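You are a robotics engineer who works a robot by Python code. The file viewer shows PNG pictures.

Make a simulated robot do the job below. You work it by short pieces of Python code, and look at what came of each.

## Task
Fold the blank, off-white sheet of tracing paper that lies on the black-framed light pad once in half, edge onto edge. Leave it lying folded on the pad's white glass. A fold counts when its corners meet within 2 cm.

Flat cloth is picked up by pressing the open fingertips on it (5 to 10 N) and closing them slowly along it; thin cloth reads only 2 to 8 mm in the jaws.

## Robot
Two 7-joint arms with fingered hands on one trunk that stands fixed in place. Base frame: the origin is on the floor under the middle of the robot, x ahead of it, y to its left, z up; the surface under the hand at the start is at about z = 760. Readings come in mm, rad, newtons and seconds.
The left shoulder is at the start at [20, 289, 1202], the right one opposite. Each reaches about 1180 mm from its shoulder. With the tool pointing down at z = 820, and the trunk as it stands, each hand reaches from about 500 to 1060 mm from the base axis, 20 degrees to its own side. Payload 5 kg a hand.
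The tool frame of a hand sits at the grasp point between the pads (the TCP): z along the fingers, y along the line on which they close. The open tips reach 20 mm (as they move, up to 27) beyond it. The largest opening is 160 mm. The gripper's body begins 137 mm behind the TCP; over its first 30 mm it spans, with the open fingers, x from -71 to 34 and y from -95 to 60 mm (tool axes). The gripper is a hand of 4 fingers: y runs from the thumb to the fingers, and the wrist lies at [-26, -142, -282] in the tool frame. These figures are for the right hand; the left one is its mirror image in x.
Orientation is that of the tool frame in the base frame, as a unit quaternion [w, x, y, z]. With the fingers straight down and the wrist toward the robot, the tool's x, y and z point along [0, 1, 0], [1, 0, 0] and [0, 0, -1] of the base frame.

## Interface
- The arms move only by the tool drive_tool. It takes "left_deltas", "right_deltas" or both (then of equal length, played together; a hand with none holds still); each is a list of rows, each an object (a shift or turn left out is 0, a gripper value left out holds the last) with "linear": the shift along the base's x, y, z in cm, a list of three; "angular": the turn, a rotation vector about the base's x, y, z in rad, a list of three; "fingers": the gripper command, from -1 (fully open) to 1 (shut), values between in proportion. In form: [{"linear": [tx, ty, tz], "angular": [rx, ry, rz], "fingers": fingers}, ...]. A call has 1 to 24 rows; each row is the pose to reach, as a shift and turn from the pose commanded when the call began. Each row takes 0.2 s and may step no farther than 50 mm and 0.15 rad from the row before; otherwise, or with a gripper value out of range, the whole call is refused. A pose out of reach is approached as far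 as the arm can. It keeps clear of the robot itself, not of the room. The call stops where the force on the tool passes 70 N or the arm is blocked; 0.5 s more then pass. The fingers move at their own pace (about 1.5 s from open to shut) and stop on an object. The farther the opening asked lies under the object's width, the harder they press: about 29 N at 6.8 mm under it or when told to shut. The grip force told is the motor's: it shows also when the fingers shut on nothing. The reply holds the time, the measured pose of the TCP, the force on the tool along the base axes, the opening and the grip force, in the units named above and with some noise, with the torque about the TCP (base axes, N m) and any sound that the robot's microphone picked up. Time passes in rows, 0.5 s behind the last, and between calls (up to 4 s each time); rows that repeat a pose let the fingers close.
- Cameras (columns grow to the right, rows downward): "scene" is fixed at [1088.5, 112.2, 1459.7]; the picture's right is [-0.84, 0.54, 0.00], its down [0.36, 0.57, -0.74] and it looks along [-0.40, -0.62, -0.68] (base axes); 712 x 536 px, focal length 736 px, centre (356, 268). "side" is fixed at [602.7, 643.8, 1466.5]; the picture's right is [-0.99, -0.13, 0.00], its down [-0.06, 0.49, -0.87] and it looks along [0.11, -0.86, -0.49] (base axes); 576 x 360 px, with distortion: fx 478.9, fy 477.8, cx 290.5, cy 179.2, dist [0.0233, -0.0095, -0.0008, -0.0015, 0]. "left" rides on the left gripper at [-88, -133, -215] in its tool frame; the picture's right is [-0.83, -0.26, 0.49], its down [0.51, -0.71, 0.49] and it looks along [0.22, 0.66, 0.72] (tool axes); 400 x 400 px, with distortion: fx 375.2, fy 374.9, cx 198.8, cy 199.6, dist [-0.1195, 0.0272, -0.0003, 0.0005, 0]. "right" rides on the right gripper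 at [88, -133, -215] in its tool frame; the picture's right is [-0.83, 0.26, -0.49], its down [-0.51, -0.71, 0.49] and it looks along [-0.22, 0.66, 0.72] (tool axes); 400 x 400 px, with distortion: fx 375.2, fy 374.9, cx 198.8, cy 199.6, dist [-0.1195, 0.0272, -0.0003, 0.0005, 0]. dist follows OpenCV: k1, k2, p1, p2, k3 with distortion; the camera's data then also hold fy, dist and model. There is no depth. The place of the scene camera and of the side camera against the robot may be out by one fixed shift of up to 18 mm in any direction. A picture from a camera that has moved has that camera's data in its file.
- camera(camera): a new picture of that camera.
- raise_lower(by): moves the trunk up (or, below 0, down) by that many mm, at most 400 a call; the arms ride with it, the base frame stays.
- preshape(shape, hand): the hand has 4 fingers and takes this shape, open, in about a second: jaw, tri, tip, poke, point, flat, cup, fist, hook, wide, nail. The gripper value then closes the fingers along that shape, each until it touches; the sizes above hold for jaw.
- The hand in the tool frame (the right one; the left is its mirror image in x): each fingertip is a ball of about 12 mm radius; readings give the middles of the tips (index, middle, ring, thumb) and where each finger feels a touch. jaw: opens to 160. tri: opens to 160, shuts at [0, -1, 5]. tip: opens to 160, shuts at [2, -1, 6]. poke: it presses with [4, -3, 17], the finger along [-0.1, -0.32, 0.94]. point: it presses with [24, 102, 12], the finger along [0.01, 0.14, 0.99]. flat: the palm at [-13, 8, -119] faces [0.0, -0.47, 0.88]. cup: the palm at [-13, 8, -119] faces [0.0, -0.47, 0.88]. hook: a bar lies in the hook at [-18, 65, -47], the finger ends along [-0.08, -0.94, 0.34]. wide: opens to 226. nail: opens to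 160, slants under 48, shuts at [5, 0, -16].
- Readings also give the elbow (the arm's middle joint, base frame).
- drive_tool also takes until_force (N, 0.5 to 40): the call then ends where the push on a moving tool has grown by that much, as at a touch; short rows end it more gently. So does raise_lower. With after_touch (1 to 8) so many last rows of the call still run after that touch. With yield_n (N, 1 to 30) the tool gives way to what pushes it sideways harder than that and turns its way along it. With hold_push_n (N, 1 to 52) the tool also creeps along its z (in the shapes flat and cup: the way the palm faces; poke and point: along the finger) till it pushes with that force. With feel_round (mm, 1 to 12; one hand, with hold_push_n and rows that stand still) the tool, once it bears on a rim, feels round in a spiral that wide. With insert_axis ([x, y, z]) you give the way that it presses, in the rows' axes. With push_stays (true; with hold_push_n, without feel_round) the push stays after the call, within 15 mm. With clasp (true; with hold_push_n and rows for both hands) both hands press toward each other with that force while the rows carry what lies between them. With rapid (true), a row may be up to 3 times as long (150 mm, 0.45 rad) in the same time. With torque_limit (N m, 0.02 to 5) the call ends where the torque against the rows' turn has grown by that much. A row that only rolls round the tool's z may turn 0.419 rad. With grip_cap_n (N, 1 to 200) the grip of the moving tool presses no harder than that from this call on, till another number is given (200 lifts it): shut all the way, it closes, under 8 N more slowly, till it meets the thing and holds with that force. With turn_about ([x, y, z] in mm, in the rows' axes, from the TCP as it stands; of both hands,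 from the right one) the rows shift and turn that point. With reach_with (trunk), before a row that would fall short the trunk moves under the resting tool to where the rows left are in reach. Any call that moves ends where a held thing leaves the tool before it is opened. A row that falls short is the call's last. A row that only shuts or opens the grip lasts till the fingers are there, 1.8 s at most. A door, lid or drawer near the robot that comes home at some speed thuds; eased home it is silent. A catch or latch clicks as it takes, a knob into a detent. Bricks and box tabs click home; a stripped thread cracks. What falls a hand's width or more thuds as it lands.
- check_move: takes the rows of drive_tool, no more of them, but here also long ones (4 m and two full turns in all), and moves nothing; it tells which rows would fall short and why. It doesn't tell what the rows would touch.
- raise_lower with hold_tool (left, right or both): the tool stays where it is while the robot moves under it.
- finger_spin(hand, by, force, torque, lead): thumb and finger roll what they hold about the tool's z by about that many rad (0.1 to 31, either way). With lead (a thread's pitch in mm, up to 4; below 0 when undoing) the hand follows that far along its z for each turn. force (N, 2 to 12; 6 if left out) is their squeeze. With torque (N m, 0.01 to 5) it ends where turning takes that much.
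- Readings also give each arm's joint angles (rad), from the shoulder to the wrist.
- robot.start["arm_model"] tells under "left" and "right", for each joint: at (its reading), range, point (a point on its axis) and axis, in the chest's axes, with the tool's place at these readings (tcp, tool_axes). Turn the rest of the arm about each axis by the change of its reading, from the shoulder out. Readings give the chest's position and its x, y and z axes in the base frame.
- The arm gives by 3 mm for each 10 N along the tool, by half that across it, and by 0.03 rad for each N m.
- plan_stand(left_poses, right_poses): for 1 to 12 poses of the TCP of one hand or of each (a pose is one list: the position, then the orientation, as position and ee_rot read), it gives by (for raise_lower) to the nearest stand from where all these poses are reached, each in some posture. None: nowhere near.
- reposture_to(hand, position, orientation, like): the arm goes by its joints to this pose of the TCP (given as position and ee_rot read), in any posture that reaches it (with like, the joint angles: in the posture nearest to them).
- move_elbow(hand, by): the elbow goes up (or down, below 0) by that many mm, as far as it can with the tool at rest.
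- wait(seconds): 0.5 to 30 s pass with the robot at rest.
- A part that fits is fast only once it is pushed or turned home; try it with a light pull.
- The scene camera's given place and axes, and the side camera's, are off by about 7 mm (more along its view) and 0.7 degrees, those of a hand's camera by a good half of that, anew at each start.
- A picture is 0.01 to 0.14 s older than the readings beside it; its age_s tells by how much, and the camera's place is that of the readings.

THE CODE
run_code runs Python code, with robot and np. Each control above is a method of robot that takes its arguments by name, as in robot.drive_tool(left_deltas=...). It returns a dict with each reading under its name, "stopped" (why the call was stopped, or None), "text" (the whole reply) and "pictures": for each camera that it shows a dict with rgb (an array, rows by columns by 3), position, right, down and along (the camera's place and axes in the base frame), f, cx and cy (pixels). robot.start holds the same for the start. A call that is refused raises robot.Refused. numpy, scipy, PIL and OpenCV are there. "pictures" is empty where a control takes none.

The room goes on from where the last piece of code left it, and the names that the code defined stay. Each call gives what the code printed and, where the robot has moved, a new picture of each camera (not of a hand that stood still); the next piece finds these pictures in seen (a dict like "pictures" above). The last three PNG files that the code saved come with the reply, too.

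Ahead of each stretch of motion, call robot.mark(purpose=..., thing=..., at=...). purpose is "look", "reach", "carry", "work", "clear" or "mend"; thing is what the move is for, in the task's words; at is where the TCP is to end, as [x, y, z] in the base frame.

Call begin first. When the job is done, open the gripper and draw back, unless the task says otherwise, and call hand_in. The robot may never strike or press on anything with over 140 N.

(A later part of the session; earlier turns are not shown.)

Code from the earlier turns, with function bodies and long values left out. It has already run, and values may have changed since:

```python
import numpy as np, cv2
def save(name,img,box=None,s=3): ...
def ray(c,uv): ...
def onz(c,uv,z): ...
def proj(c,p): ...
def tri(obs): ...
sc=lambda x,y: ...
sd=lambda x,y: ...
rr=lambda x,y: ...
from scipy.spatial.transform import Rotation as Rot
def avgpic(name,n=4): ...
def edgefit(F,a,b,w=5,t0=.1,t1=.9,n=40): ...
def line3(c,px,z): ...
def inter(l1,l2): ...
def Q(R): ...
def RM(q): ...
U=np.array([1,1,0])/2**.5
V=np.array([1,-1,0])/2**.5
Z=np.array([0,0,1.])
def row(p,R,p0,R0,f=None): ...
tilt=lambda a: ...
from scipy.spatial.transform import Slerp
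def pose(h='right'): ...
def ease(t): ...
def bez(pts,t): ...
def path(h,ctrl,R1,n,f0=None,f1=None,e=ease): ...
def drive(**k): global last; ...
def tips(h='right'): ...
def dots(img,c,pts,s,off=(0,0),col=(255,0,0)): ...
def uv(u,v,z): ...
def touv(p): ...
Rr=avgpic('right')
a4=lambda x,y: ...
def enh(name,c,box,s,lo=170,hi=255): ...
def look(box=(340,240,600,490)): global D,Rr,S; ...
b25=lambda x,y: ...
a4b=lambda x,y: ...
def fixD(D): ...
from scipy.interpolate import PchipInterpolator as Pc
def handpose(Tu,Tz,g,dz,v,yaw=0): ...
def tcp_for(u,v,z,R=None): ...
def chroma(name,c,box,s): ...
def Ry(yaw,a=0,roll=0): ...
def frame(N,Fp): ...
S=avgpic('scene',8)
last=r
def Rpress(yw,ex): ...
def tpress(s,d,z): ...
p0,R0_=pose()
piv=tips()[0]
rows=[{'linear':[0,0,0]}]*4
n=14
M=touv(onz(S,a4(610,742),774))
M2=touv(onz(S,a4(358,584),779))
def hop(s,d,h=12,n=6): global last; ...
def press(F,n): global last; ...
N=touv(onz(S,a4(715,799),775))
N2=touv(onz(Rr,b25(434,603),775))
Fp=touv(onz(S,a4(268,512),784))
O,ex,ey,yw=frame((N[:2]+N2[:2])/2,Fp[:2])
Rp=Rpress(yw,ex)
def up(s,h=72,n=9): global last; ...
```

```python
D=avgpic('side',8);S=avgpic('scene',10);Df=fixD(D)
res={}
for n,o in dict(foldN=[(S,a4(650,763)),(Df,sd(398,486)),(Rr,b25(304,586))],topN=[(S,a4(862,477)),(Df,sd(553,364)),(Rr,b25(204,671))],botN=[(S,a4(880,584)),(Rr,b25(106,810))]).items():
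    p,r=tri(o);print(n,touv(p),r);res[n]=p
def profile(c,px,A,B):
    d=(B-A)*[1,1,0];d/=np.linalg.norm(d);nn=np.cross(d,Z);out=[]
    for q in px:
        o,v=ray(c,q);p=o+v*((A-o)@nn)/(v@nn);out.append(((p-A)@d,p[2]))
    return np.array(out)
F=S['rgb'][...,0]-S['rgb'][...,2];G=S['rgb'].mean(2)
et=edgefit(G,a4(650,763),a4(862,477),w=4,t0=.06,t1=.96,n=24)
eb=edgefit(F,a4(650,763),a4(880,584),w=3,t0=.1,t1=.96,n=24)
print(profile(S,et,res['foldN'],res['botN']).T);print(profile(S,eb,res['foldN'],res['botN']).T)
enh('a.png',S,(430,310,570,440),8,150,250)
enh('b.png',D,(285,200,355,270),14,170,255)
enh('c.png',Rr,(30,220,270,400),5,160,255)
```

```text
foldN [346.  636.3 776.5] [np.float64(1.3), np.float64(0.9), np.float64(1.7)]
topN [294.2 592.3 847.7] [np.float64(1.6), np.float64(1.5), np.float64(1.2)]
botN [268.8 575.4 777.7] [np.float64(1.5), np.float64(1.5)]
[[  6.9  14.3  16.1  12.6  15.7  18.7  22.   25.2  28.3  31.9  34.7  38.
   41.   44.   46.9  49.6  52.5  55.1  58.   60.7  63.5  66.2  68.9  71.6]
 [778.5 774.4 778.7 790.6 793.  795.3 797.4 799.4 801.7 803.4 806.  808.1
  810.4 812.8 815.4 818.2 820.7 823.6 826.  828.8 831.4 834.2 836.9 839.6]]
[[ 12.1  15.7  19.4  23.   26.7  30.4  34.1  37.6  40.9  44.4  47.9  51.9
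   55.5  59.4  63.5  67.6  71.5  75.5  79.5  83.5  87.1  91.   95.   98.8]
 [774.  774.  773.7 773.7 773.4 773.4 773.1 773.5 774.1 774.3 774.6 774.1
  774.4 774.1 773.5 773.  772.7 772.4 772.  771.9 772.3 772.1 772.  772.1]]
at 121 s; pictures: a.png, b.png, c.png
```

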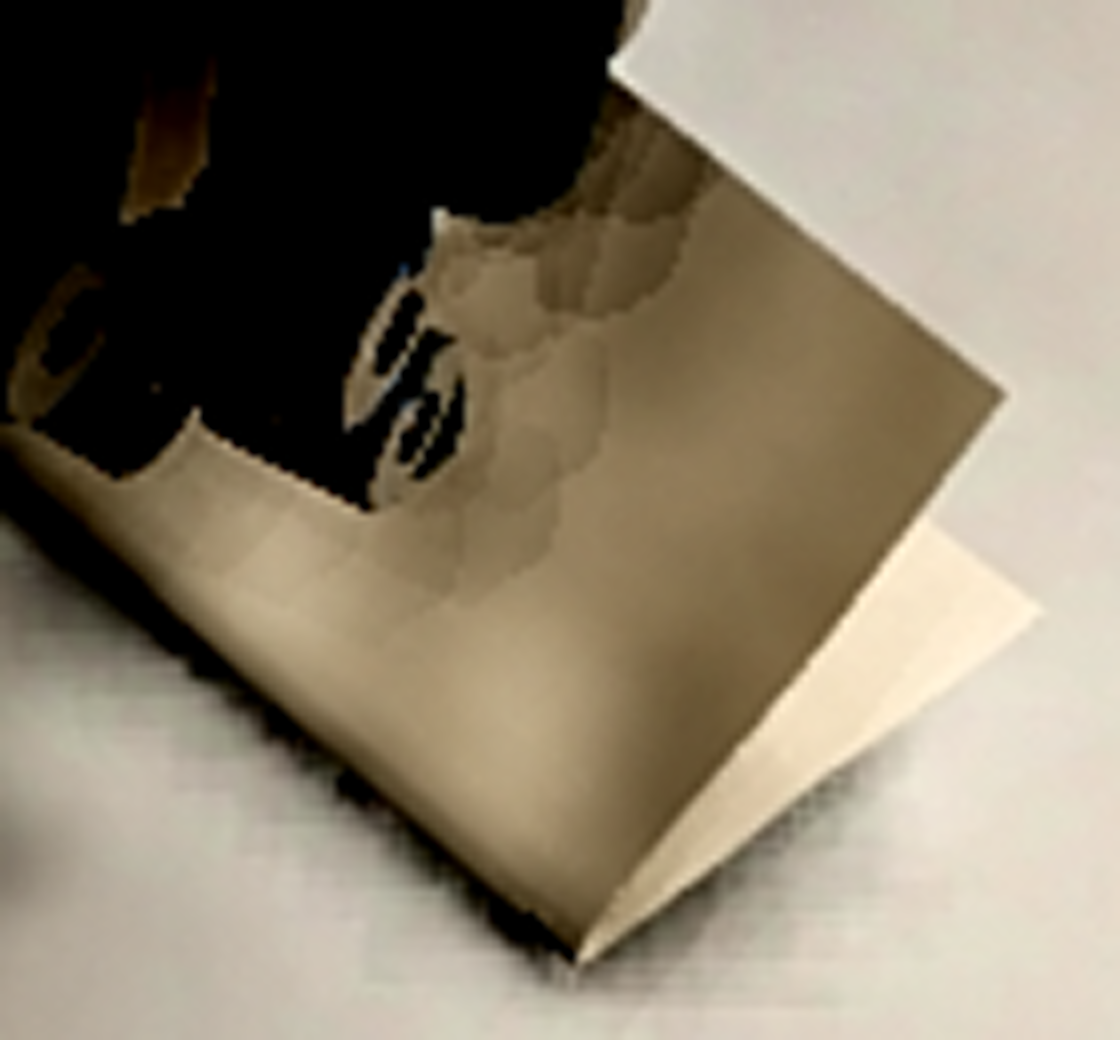

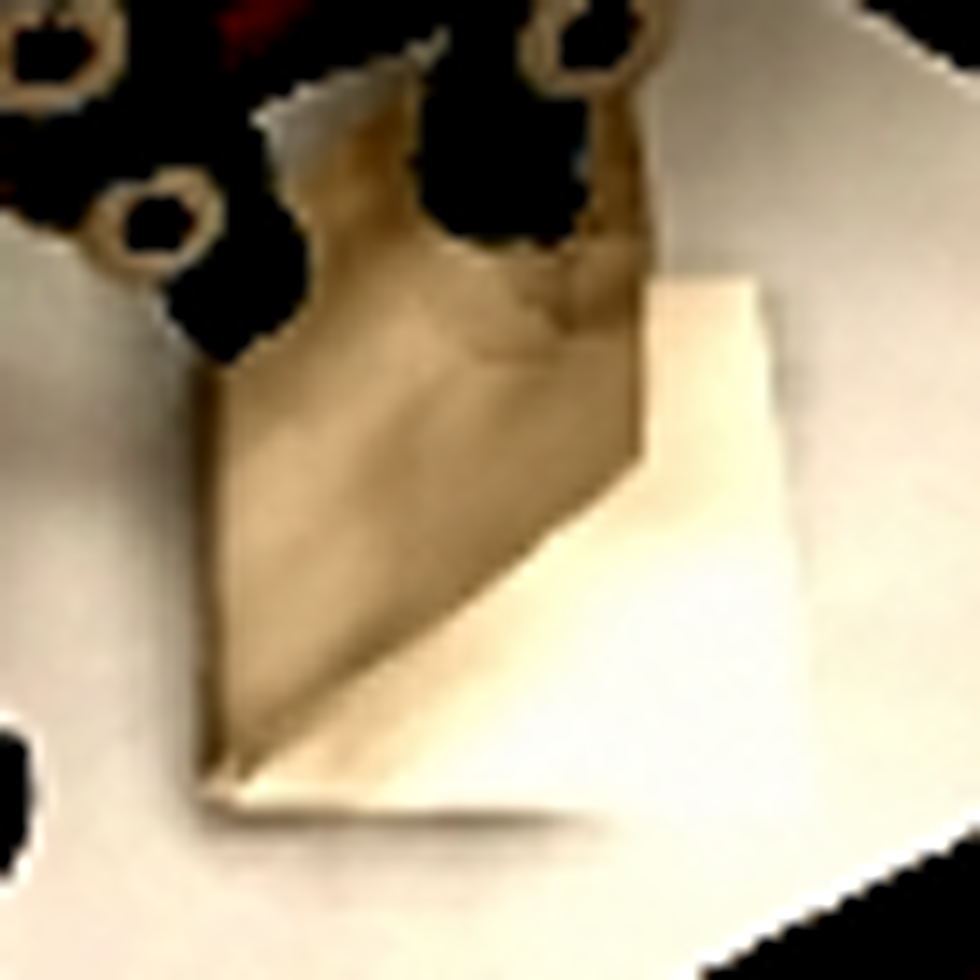

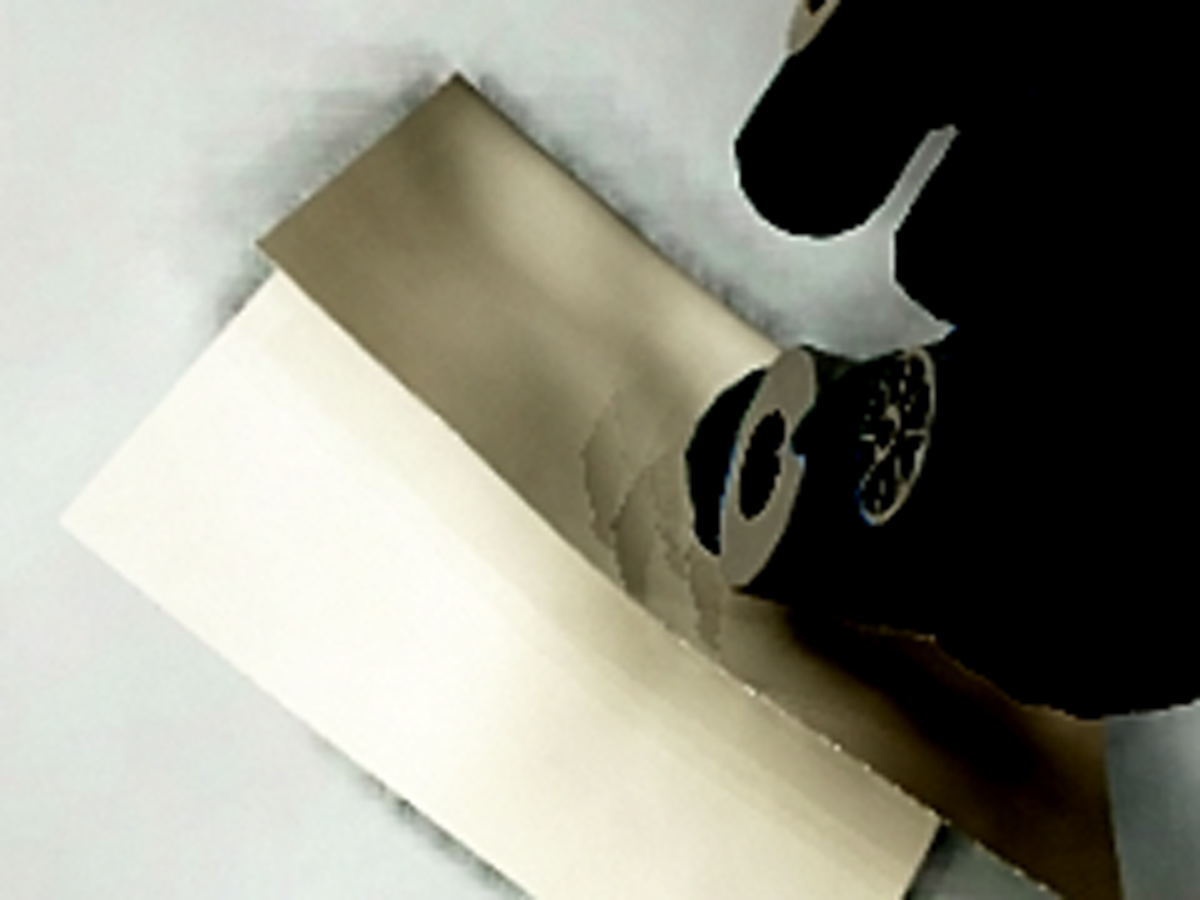

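```python
exu=(res['foldN']-res['botN'])*[1,1,0];exu/=np.linalg.norm(exu)
N=touv(res['foldN'])[:2];e=touv(exu)[:2]
Fp=touv(onz(S,a4(330,490),776))[:2];print(Fp)
O,ex,ey,yw=frame(N,Fp);print(yw,touv(ex),e)
Rt=Rot.from_rotvec(ex*np.radians(1.5)).as_matrix()@Ry(yw+90,2.0,0)
def thumb_tool(g): return np.array([0,-(g/2+13.5),4.8])
p0,R0_=pose();T0=tips()[3];d0=T0-O;print(d0@ex,d0@ey,T0[2])
key=np.array([(d0@ex,d0@ey,T0[2],21),(-34,73,846,34),(-33,74,826,46),(-44,74,812,50),(-54,74,799,50),(-58,74,791.5,50)])
f=Pc(np.linspace(0,1,len(key)),key);n=15;sl=Slerp([0,1],Rot.from_matrix([R0_,Rt]));rows=[]
for i in range(1,n+1):
    t=.6*i/n+.4*ease(i/n);k=f(t);R=sl(ease(min(1,t*2.2))).as_matrix()
    p=O+ex*k[0]+ey*k[1]+Z*k[2]-R@thumb_tool(k[3]);rows.append(row(p,R,p0,R0_,1-k[3]/80))
robot.mark(purpose='work',thing='fold of the tracing paper',at=p.tolist())
drive(right_deltas=rows)
def rel(p): p=np.atleast_2d(p);return np.stack([(p-O)@ex,(p-O)@ey,p[:,2]],-1)
print(rel(tips()))
look()
```

```text
[266.8 736.3]
-128.40684800541374 [0.8 0.6 0. ] [0.8 0.6]
-44.39507815226 70.87384270254722 851.7501288579923
t: 124.7
left_position: [792.2, 78.9, 1006.3]
left_ee_rot: [-0.002, 0.707, 0.707, -0.001]
left_wrist_force: [-0.4, 0.2, 1.2]
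left_ft_torque: [0.02, 0.01, 0.0]
left_finger_gap: 159.7
left_gripper_force: 0.0
left_shape: jaw
left_fingertips: [[-10.3, 91.9, 5.2], [18.6, 92.8, 6.5], [48.4, 92.7, 0.0], [-0.3, -93.1, 3.1]]
left_joint angles: [2.283, 0.291, 0.799, 1.667, 1.536, 0.81, -1.77]
left_elbow: [364.8, 392.1, 1468.9]
right_position: [683.2, -283.1, 796.6]
right_ee_rot: [0.002, 0.666, 0.746, 0.022]
right_wrist_force: [-0.5, 0.3, 0.0]
right_ft_torque: [-0.02, 0.03, 0.01]
right_finger_gap: 47.6
right_gripper_force: 0.1
right_shape: jaw
right_fingertips: [[10.8, 37.1, 5.9], [-19.5, 37.5, 7.1], [-48.9, 37.7, -0.4], [0.1, -38.2, 4.5]]
right_joint angles: [2.206, 0.646, 0.394, 2.061, -2.59, -0.559, 1.941]
right_elbow: [333.9, -548.3, 1397.0]
right joints allow a turn about the tool's z of: [3.491, -3.665]
trunk travel left (down, up): [-204.0, 486.0]
chest position: [32.1, -1.7, 1203.8]
chest axes: [[0.9996, 0.0001, -0.0273], [0.0, 1.0, 0.0015], [0.0273, -0.0015, 0.9996]]
[[ 17.   65.1 792.3]
 [ 17.4  95.4 790.3]
 [ 17.3 125.  797.1]
 [-58.3  75.7 790.8]]
at 125 s; pictures: scene, right, side, a.png, b.png, c.png
```

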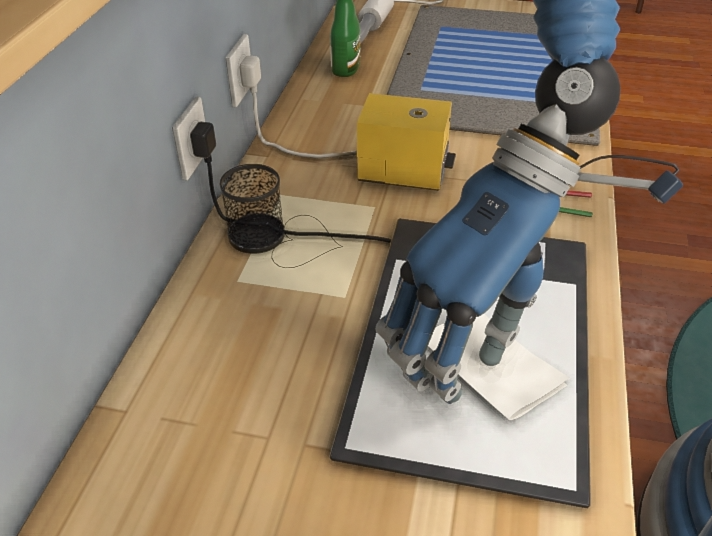

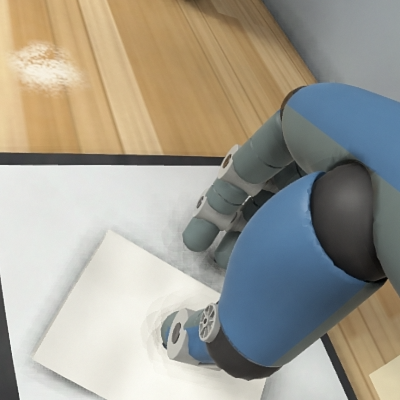

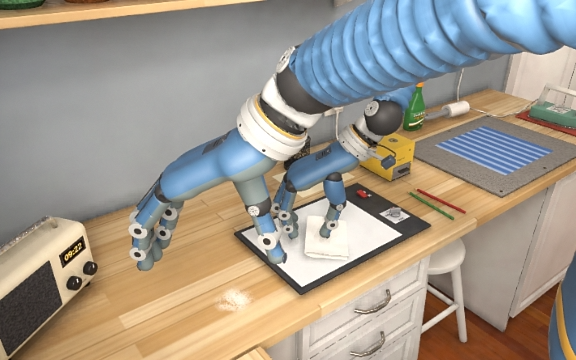

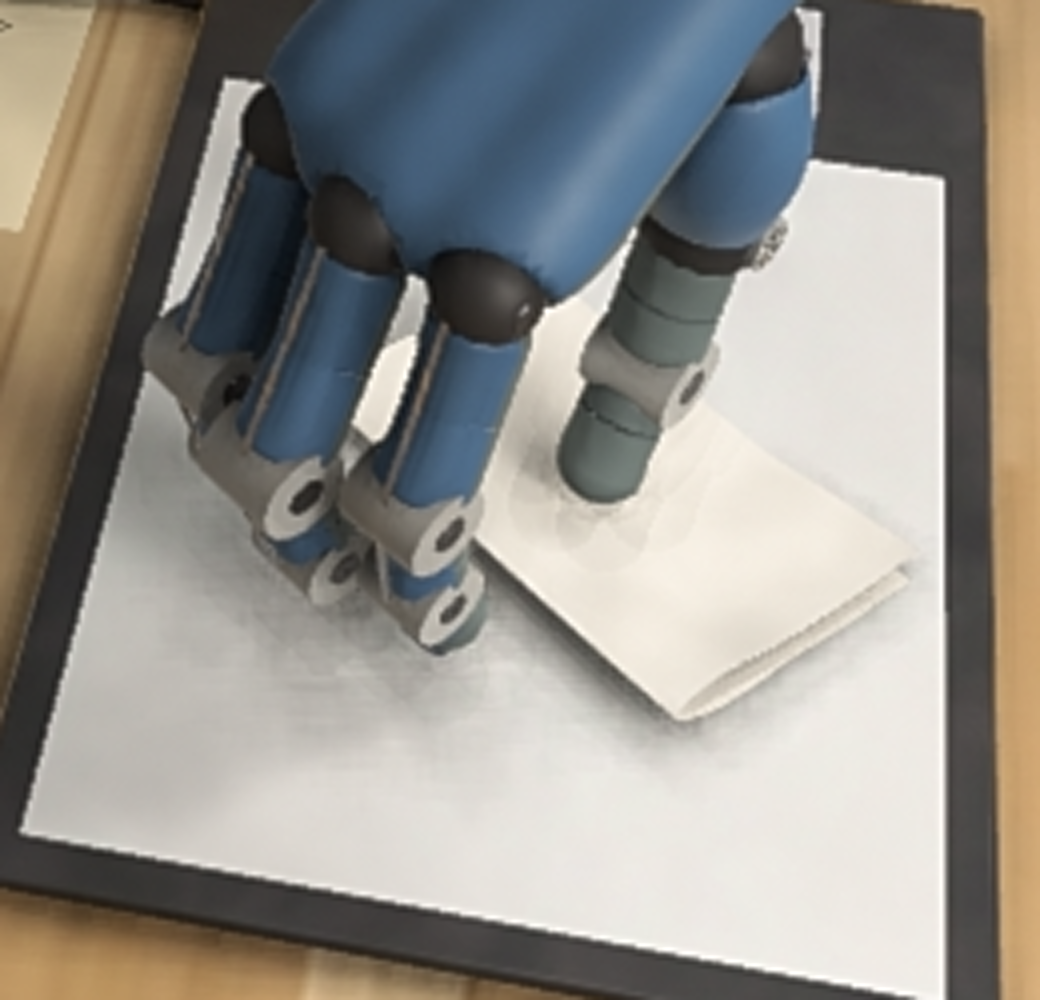

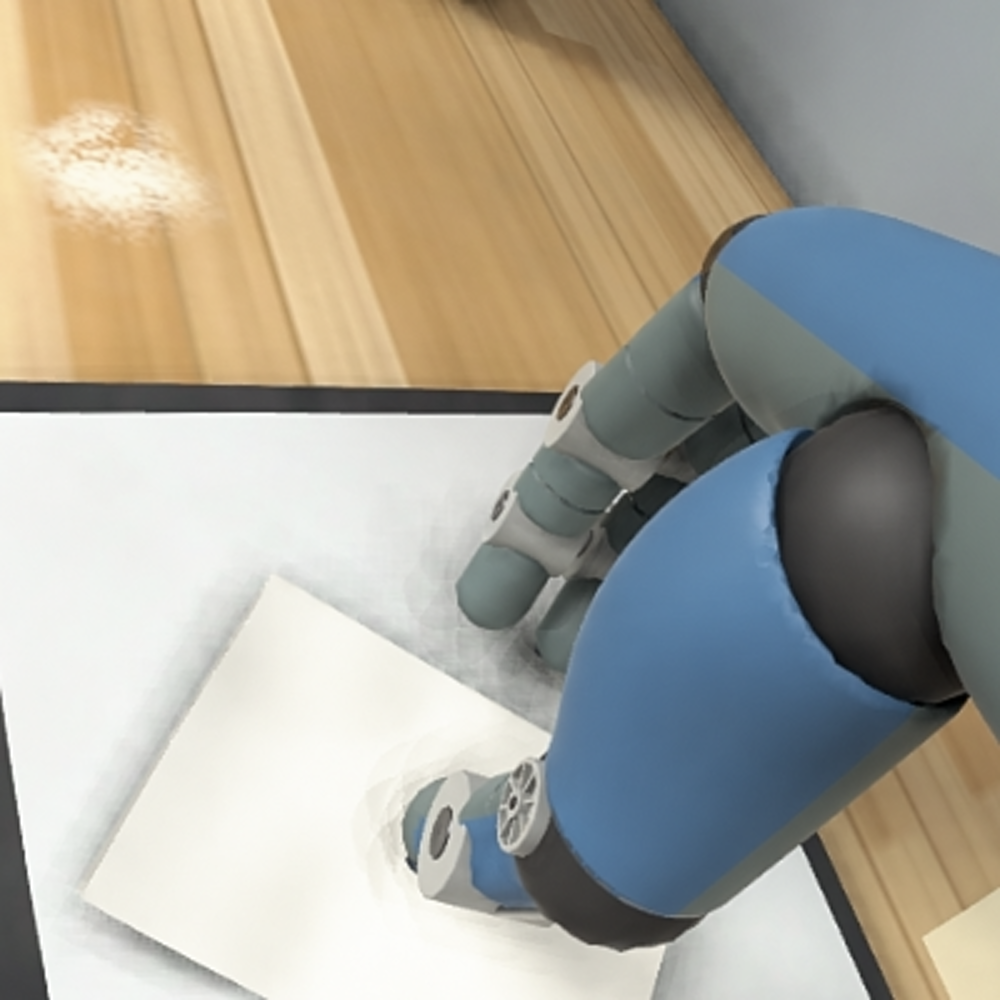

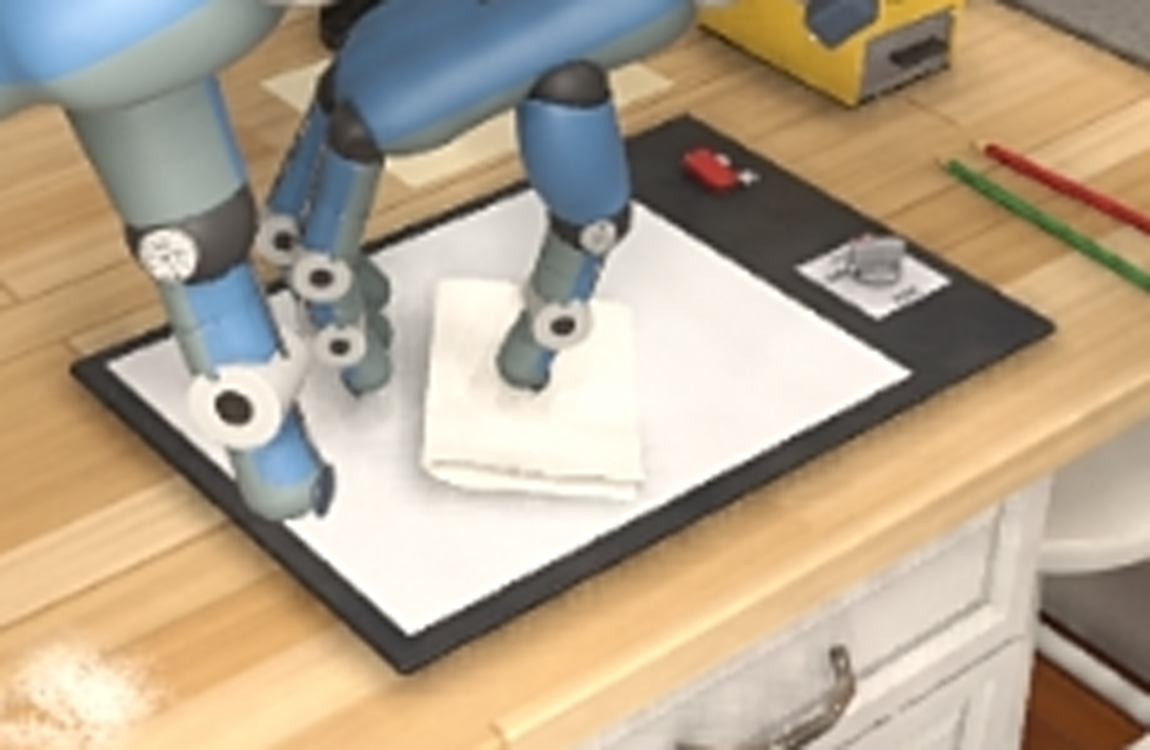

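```python
D=avgpic('side',8);S=avgpic('scene',10);Df=fixD(D)
for n,o in dict(foldN=[(S,a4(676,716)),(Df,sd(421,464)),(Rr,b25(270,574))],topN=[(S,a4(920,552)),(Df,sd(645,480)),(Rr,b25(80,895))],botN=[(S,a4(910,580)),(Df,sd(637,498))],mid=[(S,a4(480,548)),(Rr,b25(480,698))]).items():
    p,r=tri(o);print(n,touv(p),rel(p),r);res[n]=p
print([rel(onz(Df,sd(437,280),z)) for z in (778,784)],[rel(onz(S,a4(480,548),z)) for z in (776,782)],[rel(onz(Rr,b25(548,738),z)) for z in (776,782)])
enh('a.png',S,(480,350,580,430),12,150,250)
enh('b.png',D,(295,205,360,270),14,170,255)
```

```text
foldN [334.9 631.  785.2] [[-12.    2.7 785.2]] [np.float64(1.2), np.float64(1.9), np.float64(1.3)]
topN [260.7 565.1 783.8] [[-111.1   -2.8  783.8]] [np.float64(1.4), np.float64(1.4), np.float64(2.3)]
botN [263.8 564.9 774.3] [[-108.8   -4.9  774.3]] [np.float64(0.7), np.float64(0.7)]
mid [286.9 687.4 782.4] [[-14.6  76.7 782.4]] [np.float64(2.7), np.float64(2.7)]
[array([[-20.4, 165.1, 778. ]]), array([[-20.1, 156.2, 784. ]])] [array([[-19.1,  83.1, 776. ]]), array([[-15.2,  80. , 782. ]])] [array([[-13.1, 101.1, 776. ]]), array([[-16.9,  98.3, 782. ]])]
at 125 s; pictures: a.png, b.png
```

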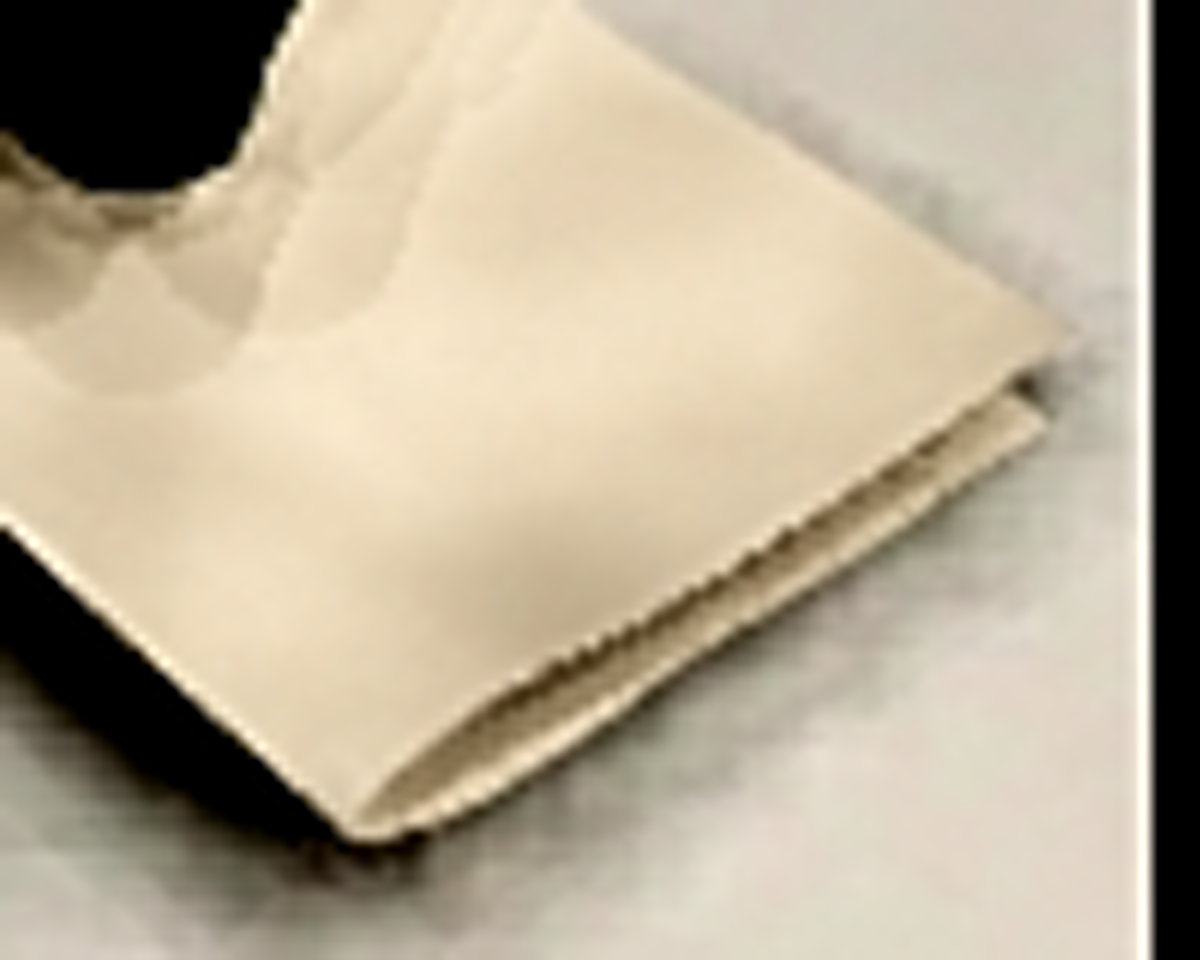

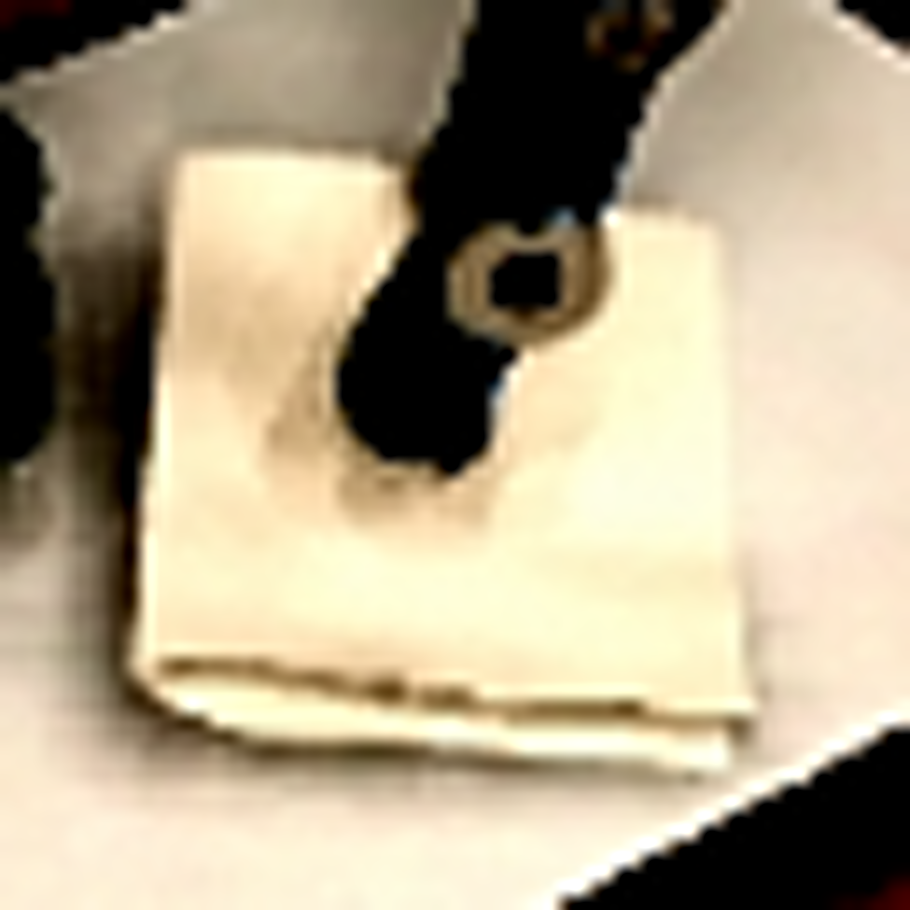

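```python
def pose2(Td,Tz,Fd,Fz,s=75.5):
    d=np.hypot(Fd-Td,Fz-Tz);g=d-25.5
    a=np.degrees(np.arctan2(Fz-Tz,Fd-Td)+np.arctan2(1.7,d))
    R=Rot.from_rotvec(ex*np.radians(0.5)).as_matrix()@Ry(yw+90-2,a,0)
    return O+ex*Td+ey*s+Z*Tz-R@np.array([0,-(g/2+13),4.7]),R,g
def play(key,n,**k):
    global last
    key=np.array(key,float);f=Pc(np.linspace(0,1,len(key)),key);p0,R0_=pose();rows=[]
    for i in range(1,n+1):
        t=.6*i/n+.4*ease(i/n);p,R,g=pose2(*f(t));rows.append(row(p,R,p0,R0_,1-g/80))
    robot.mark(purpose='work',thing='fold of the tracing paper',at=p.tolist())
    last=robot.drive_tool(right_deltas=rows,**k)
    print(last['stopped'],last['t'],last['right_wrist_force'],last['right_finger_gap'],last['right_gripper_force'],last.get('right_touch'));print(rel(tips()))
play([(-58.3,790.8,17,791.5),(-57,806,18,808),(-64,813,10,816),(-73,808,-1,813),(-74,797,-3,804),(-74,790,-3,797)],12)
look()
```

```text
None 128.0 [-0.6, 0.2, 0.9] 45.2 0.0 None
[[ -2.3  67.9 797.2]
 [ -3.6  97.  797.4]
 [ -5.1 127.2 803.2]
 [-74.4  75.8 789.6]]
at 128 s; pictures: scene, right, side, a.png, b.png, c.png
```

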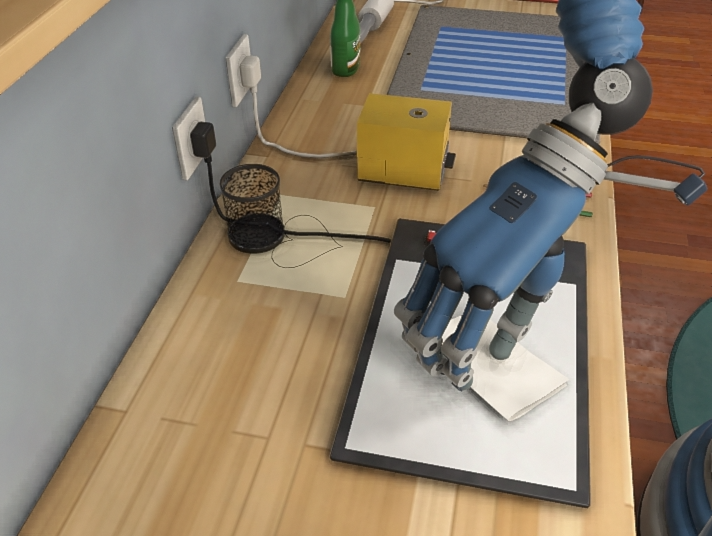

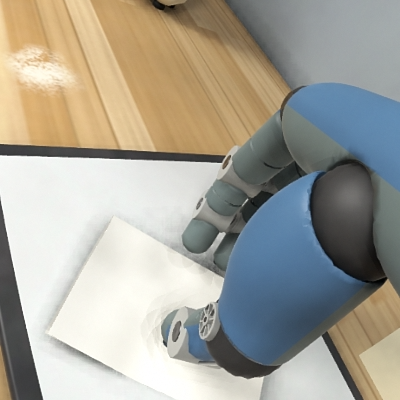

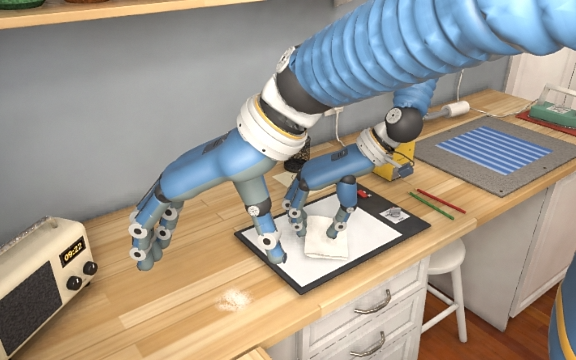

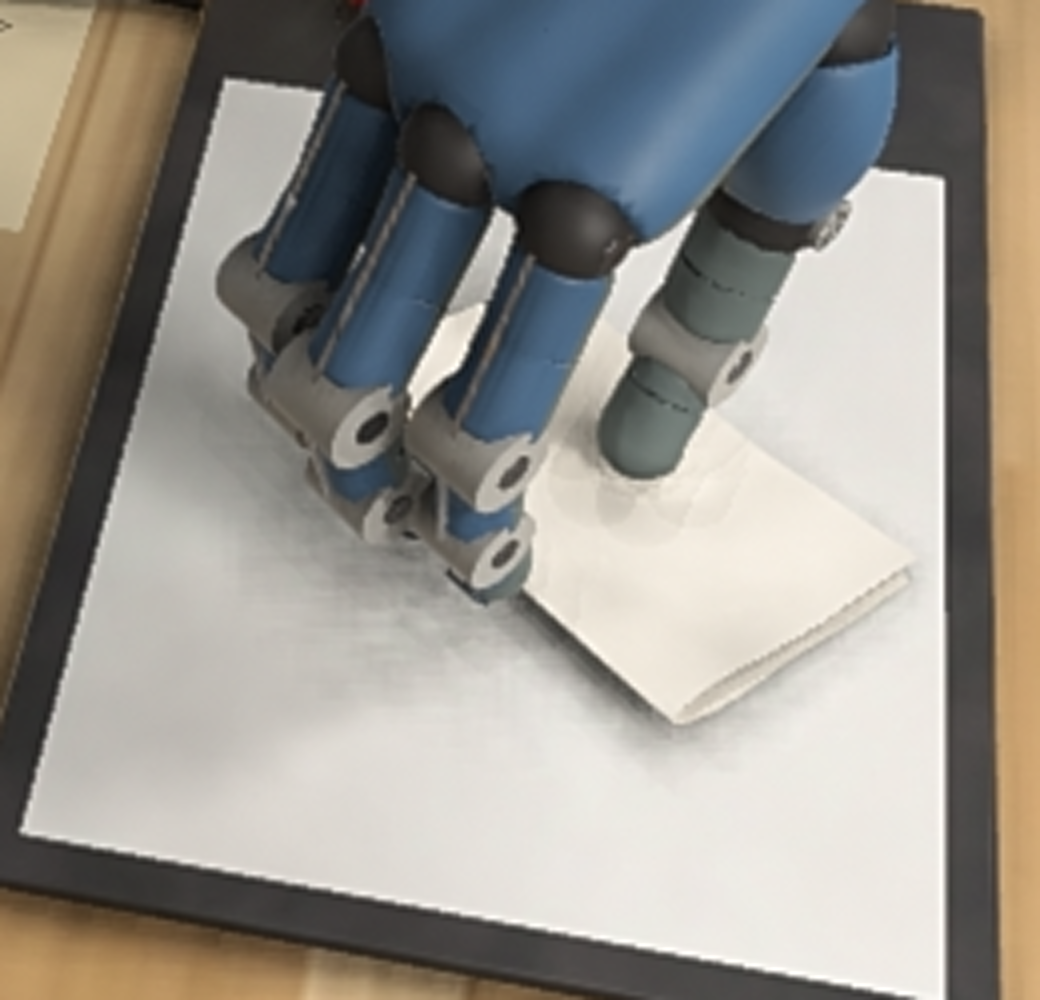

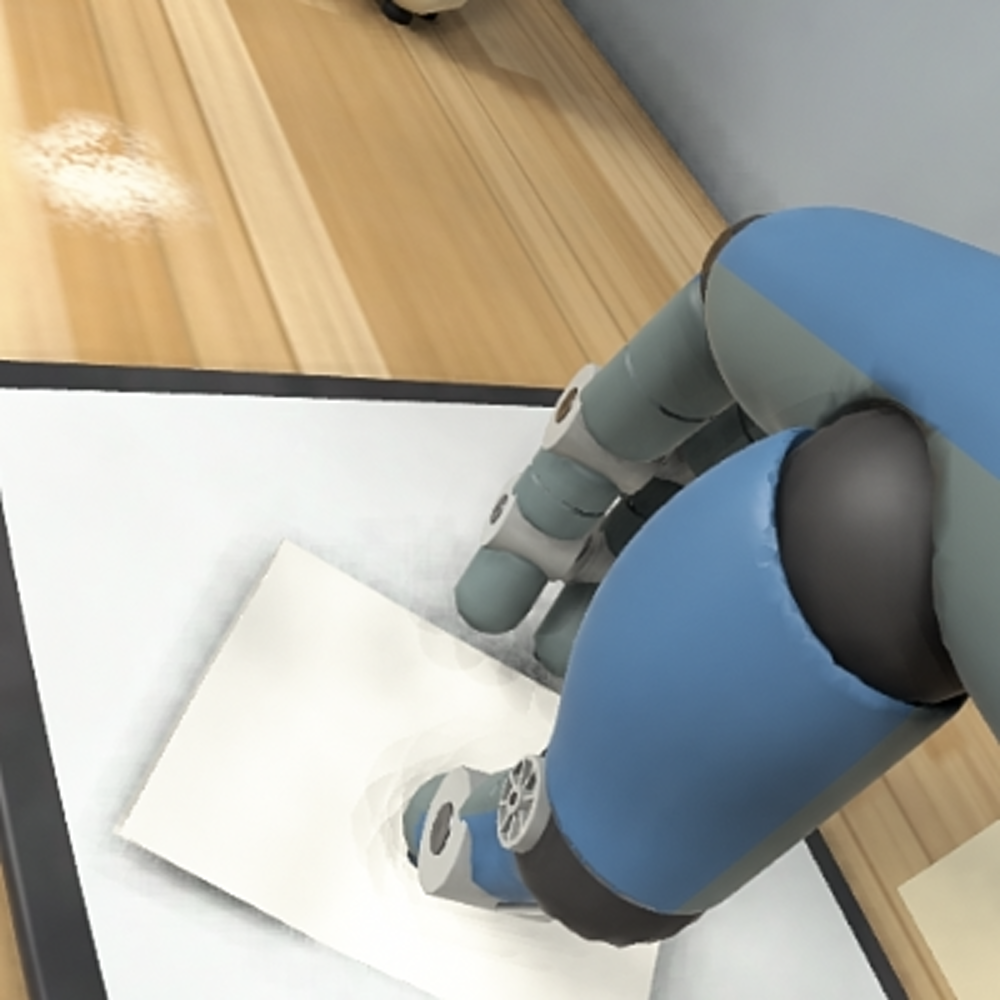

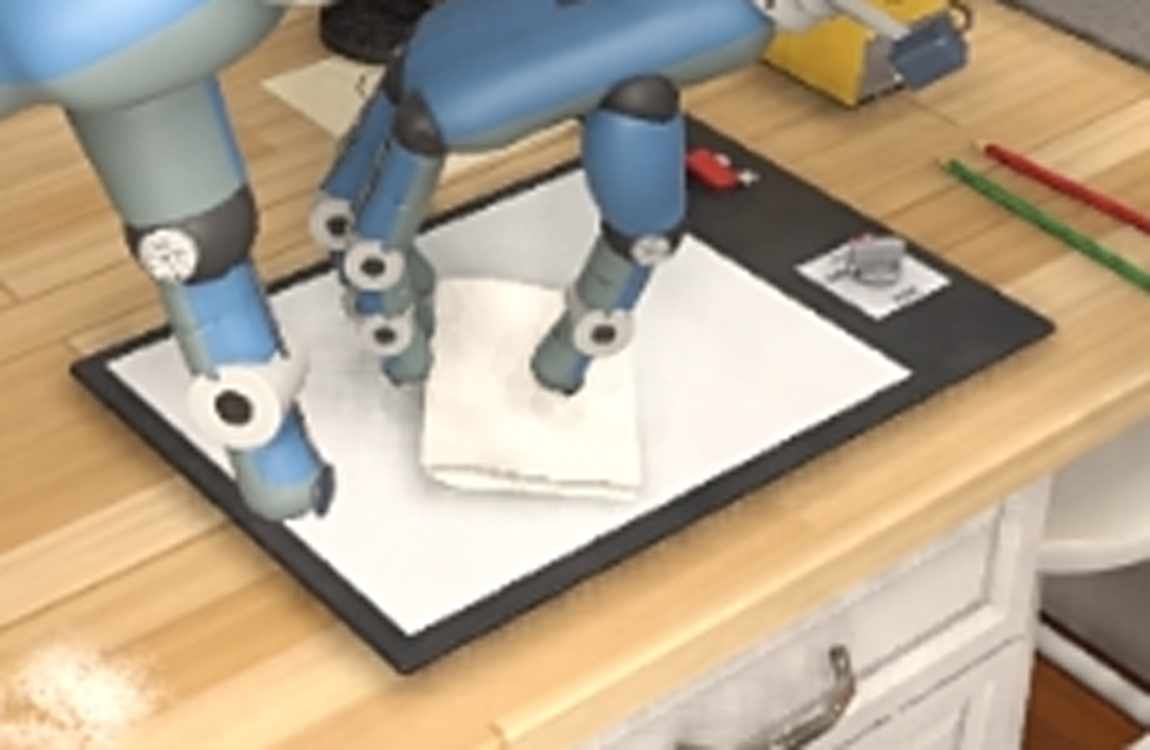

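```python
play([(-74.4,789.6,-3,797.3),(-74.4,789,-6,794),(-74,789,-6,790.5),(-69,789,-6,790.5),(-64,789,-6,790.5),(-59,789,-6,790.5)],20,hold_push_n=2,push_stays=True)
look()
enh('a.png',S,(440,320,590,440),8,150,250)
```

```text
None 132.9 [1.0, 0.3, 2.4] 23.6 0.7 [None, None, None, [6.2, -24.6, 19.4]]
[[ -8.5  64.3 790.4]
 [ -7.9  93.9 788.9]
 [-14.2 122.7 793.8]
 [-51.8  73.  789.9]]
at 133 s; pictures: scene, right, side, b.png, c.png, a.png
```

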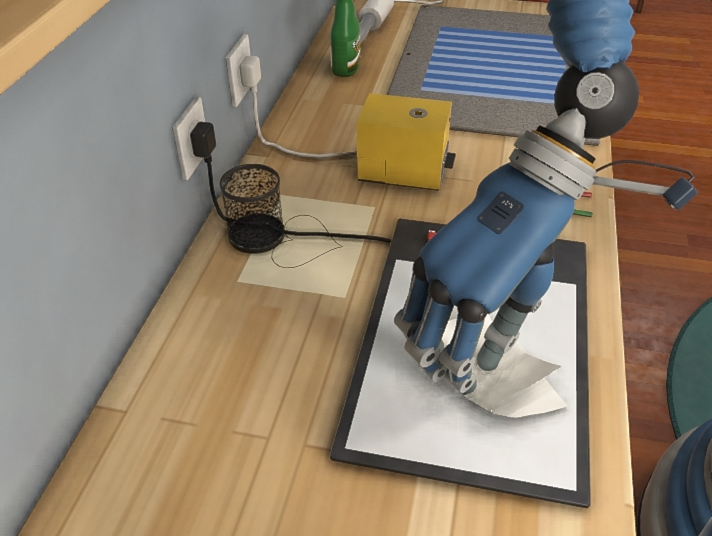

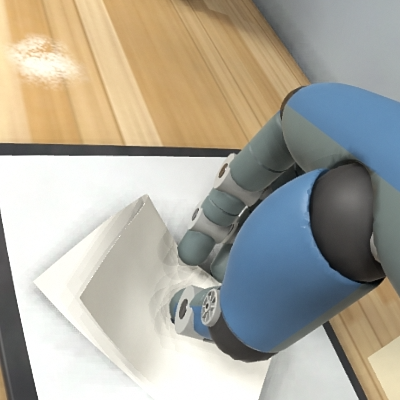

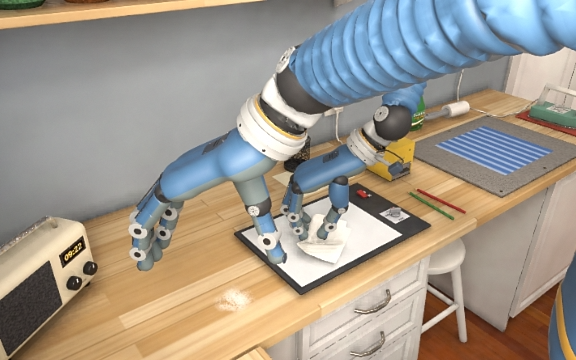

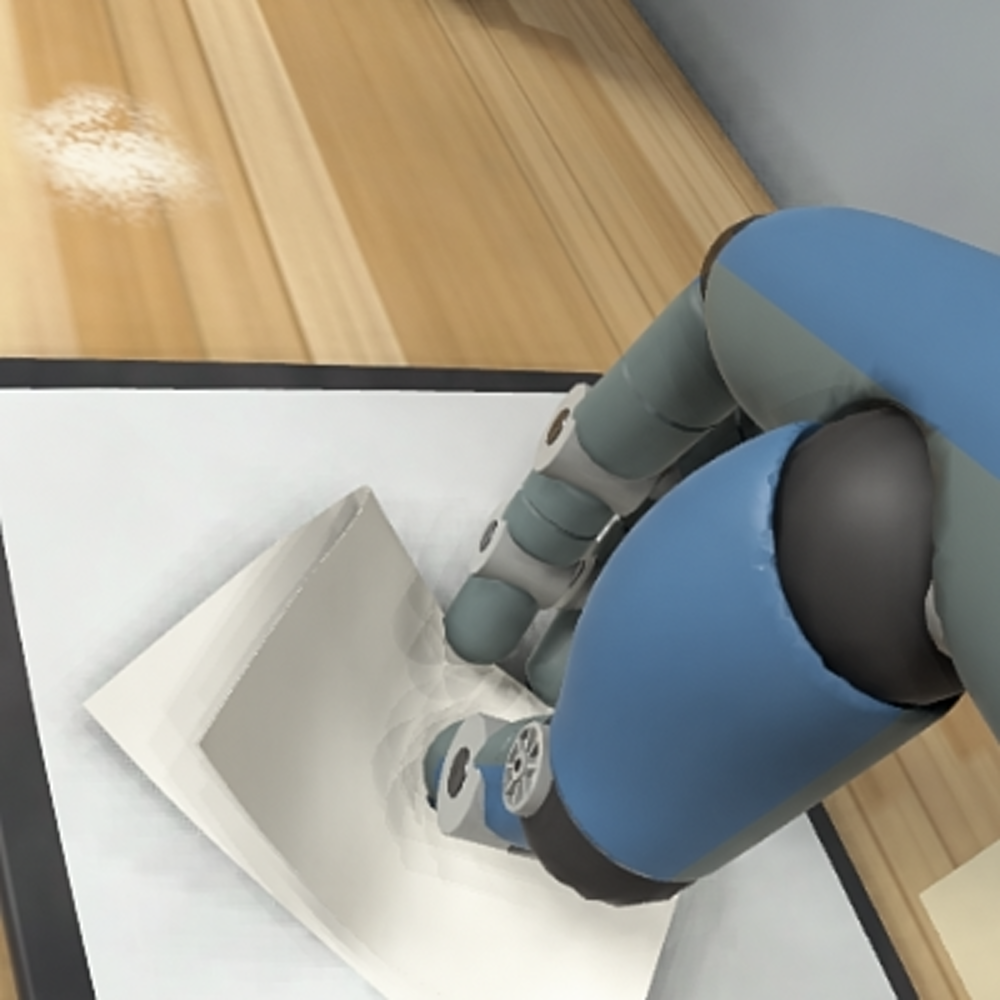

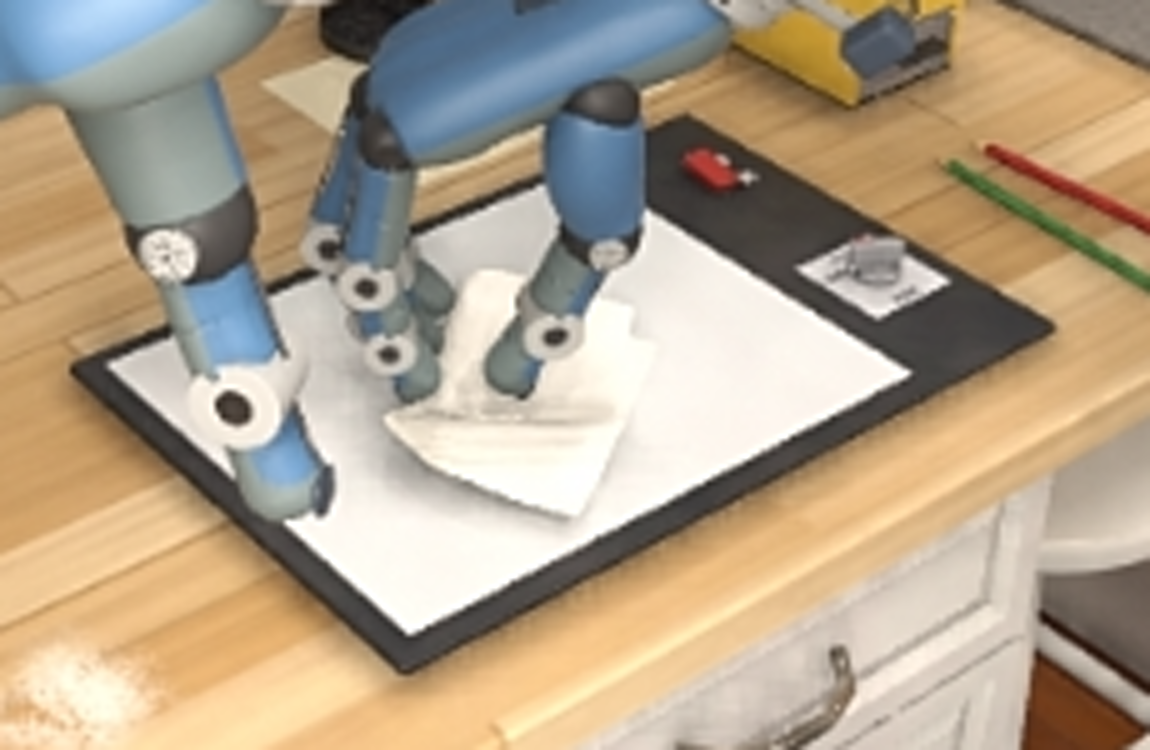

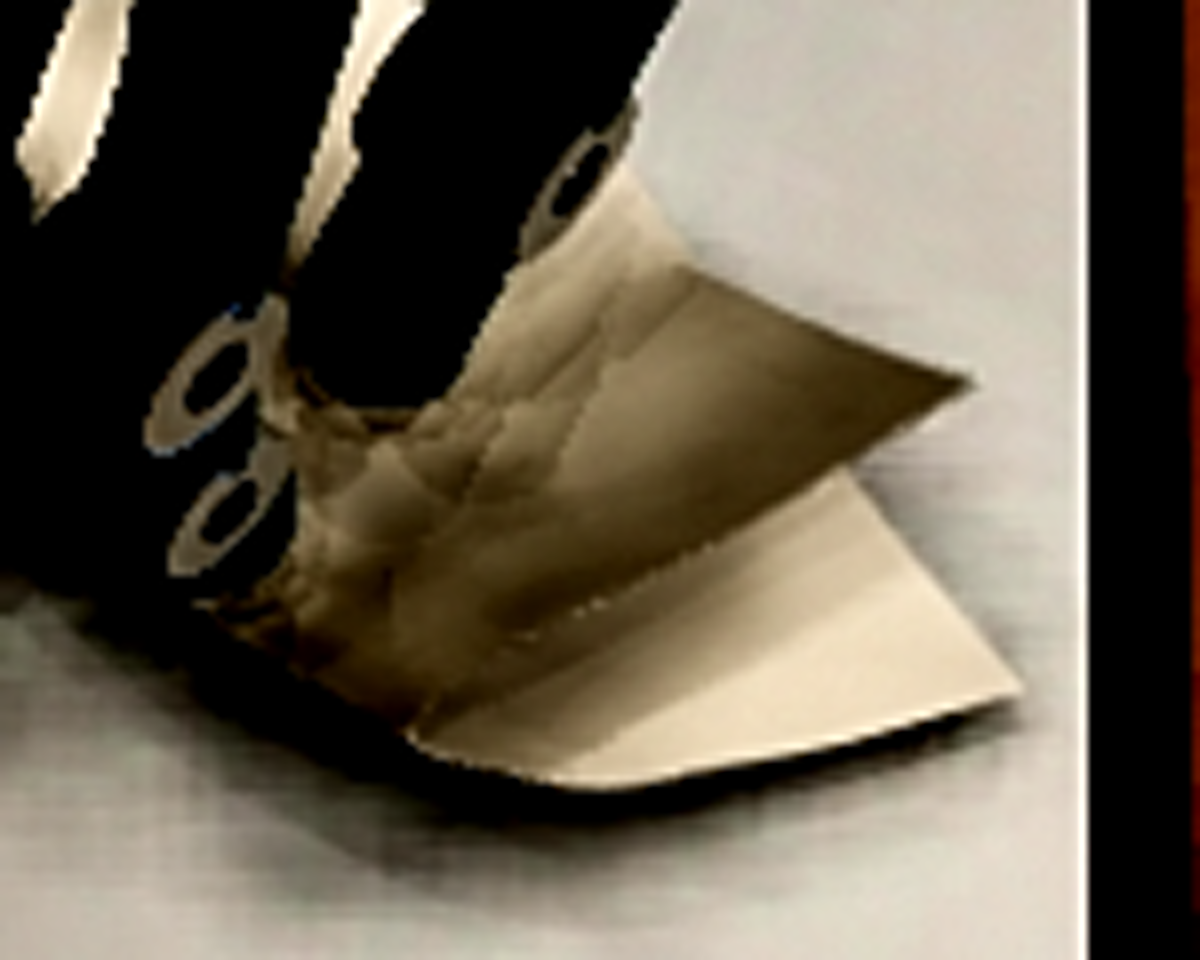

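```python
D=avgpic('side',8);S=avgpic('scene',8);Df=fixD(D)
a8=lambda x,y:(440+(x+.5)/8-.5,320+(y+.5)/8-.5)
for n,o in dict(foldN=[(S,a8(408,738)),(Df,sd(383,418)),(Rr,b25(368,485))],topN=[(S,a8(975,381)),(Rr,b25(199,745))],botN=[(S,a8(1023,690)),(Df,sd(577,516)),(Rr,b25(82,706))]).items():
    p,r=tri(o);print(n,touv(p),rel(p),r)
print([rel(onz(Df,sd(468,272),z)) for z in (778,784,790)])
enh('a.png',D,(290,205,360,270),14,150,255);enh('b.png',Rr,(20,180,290,400),4,140,255)
```

```text
foldN [341.6 651.9 801.3] [[  6.2  14.9 801.3]] [np.float64(0.9), np.float64(1.4), np.float64(1.0)]
topN [272.8 579.6 814.7] [[-92.6   1.  814.7]] [np.float64(1.1), np.float64(1.1)]
botN [298.5 566.8 779.5] [[-80.5 -25.  779.5]] [np.float64(1.6), np.float64(0.9), np.float64(1.4)]
[array([[-36.6, 172.8, 778. ]]), array([[-36.2, 163.8, 784. ]]), array([[-35.8, 154.7, 790. ]])]
at 133 s; pictures: a.png, b.png
```

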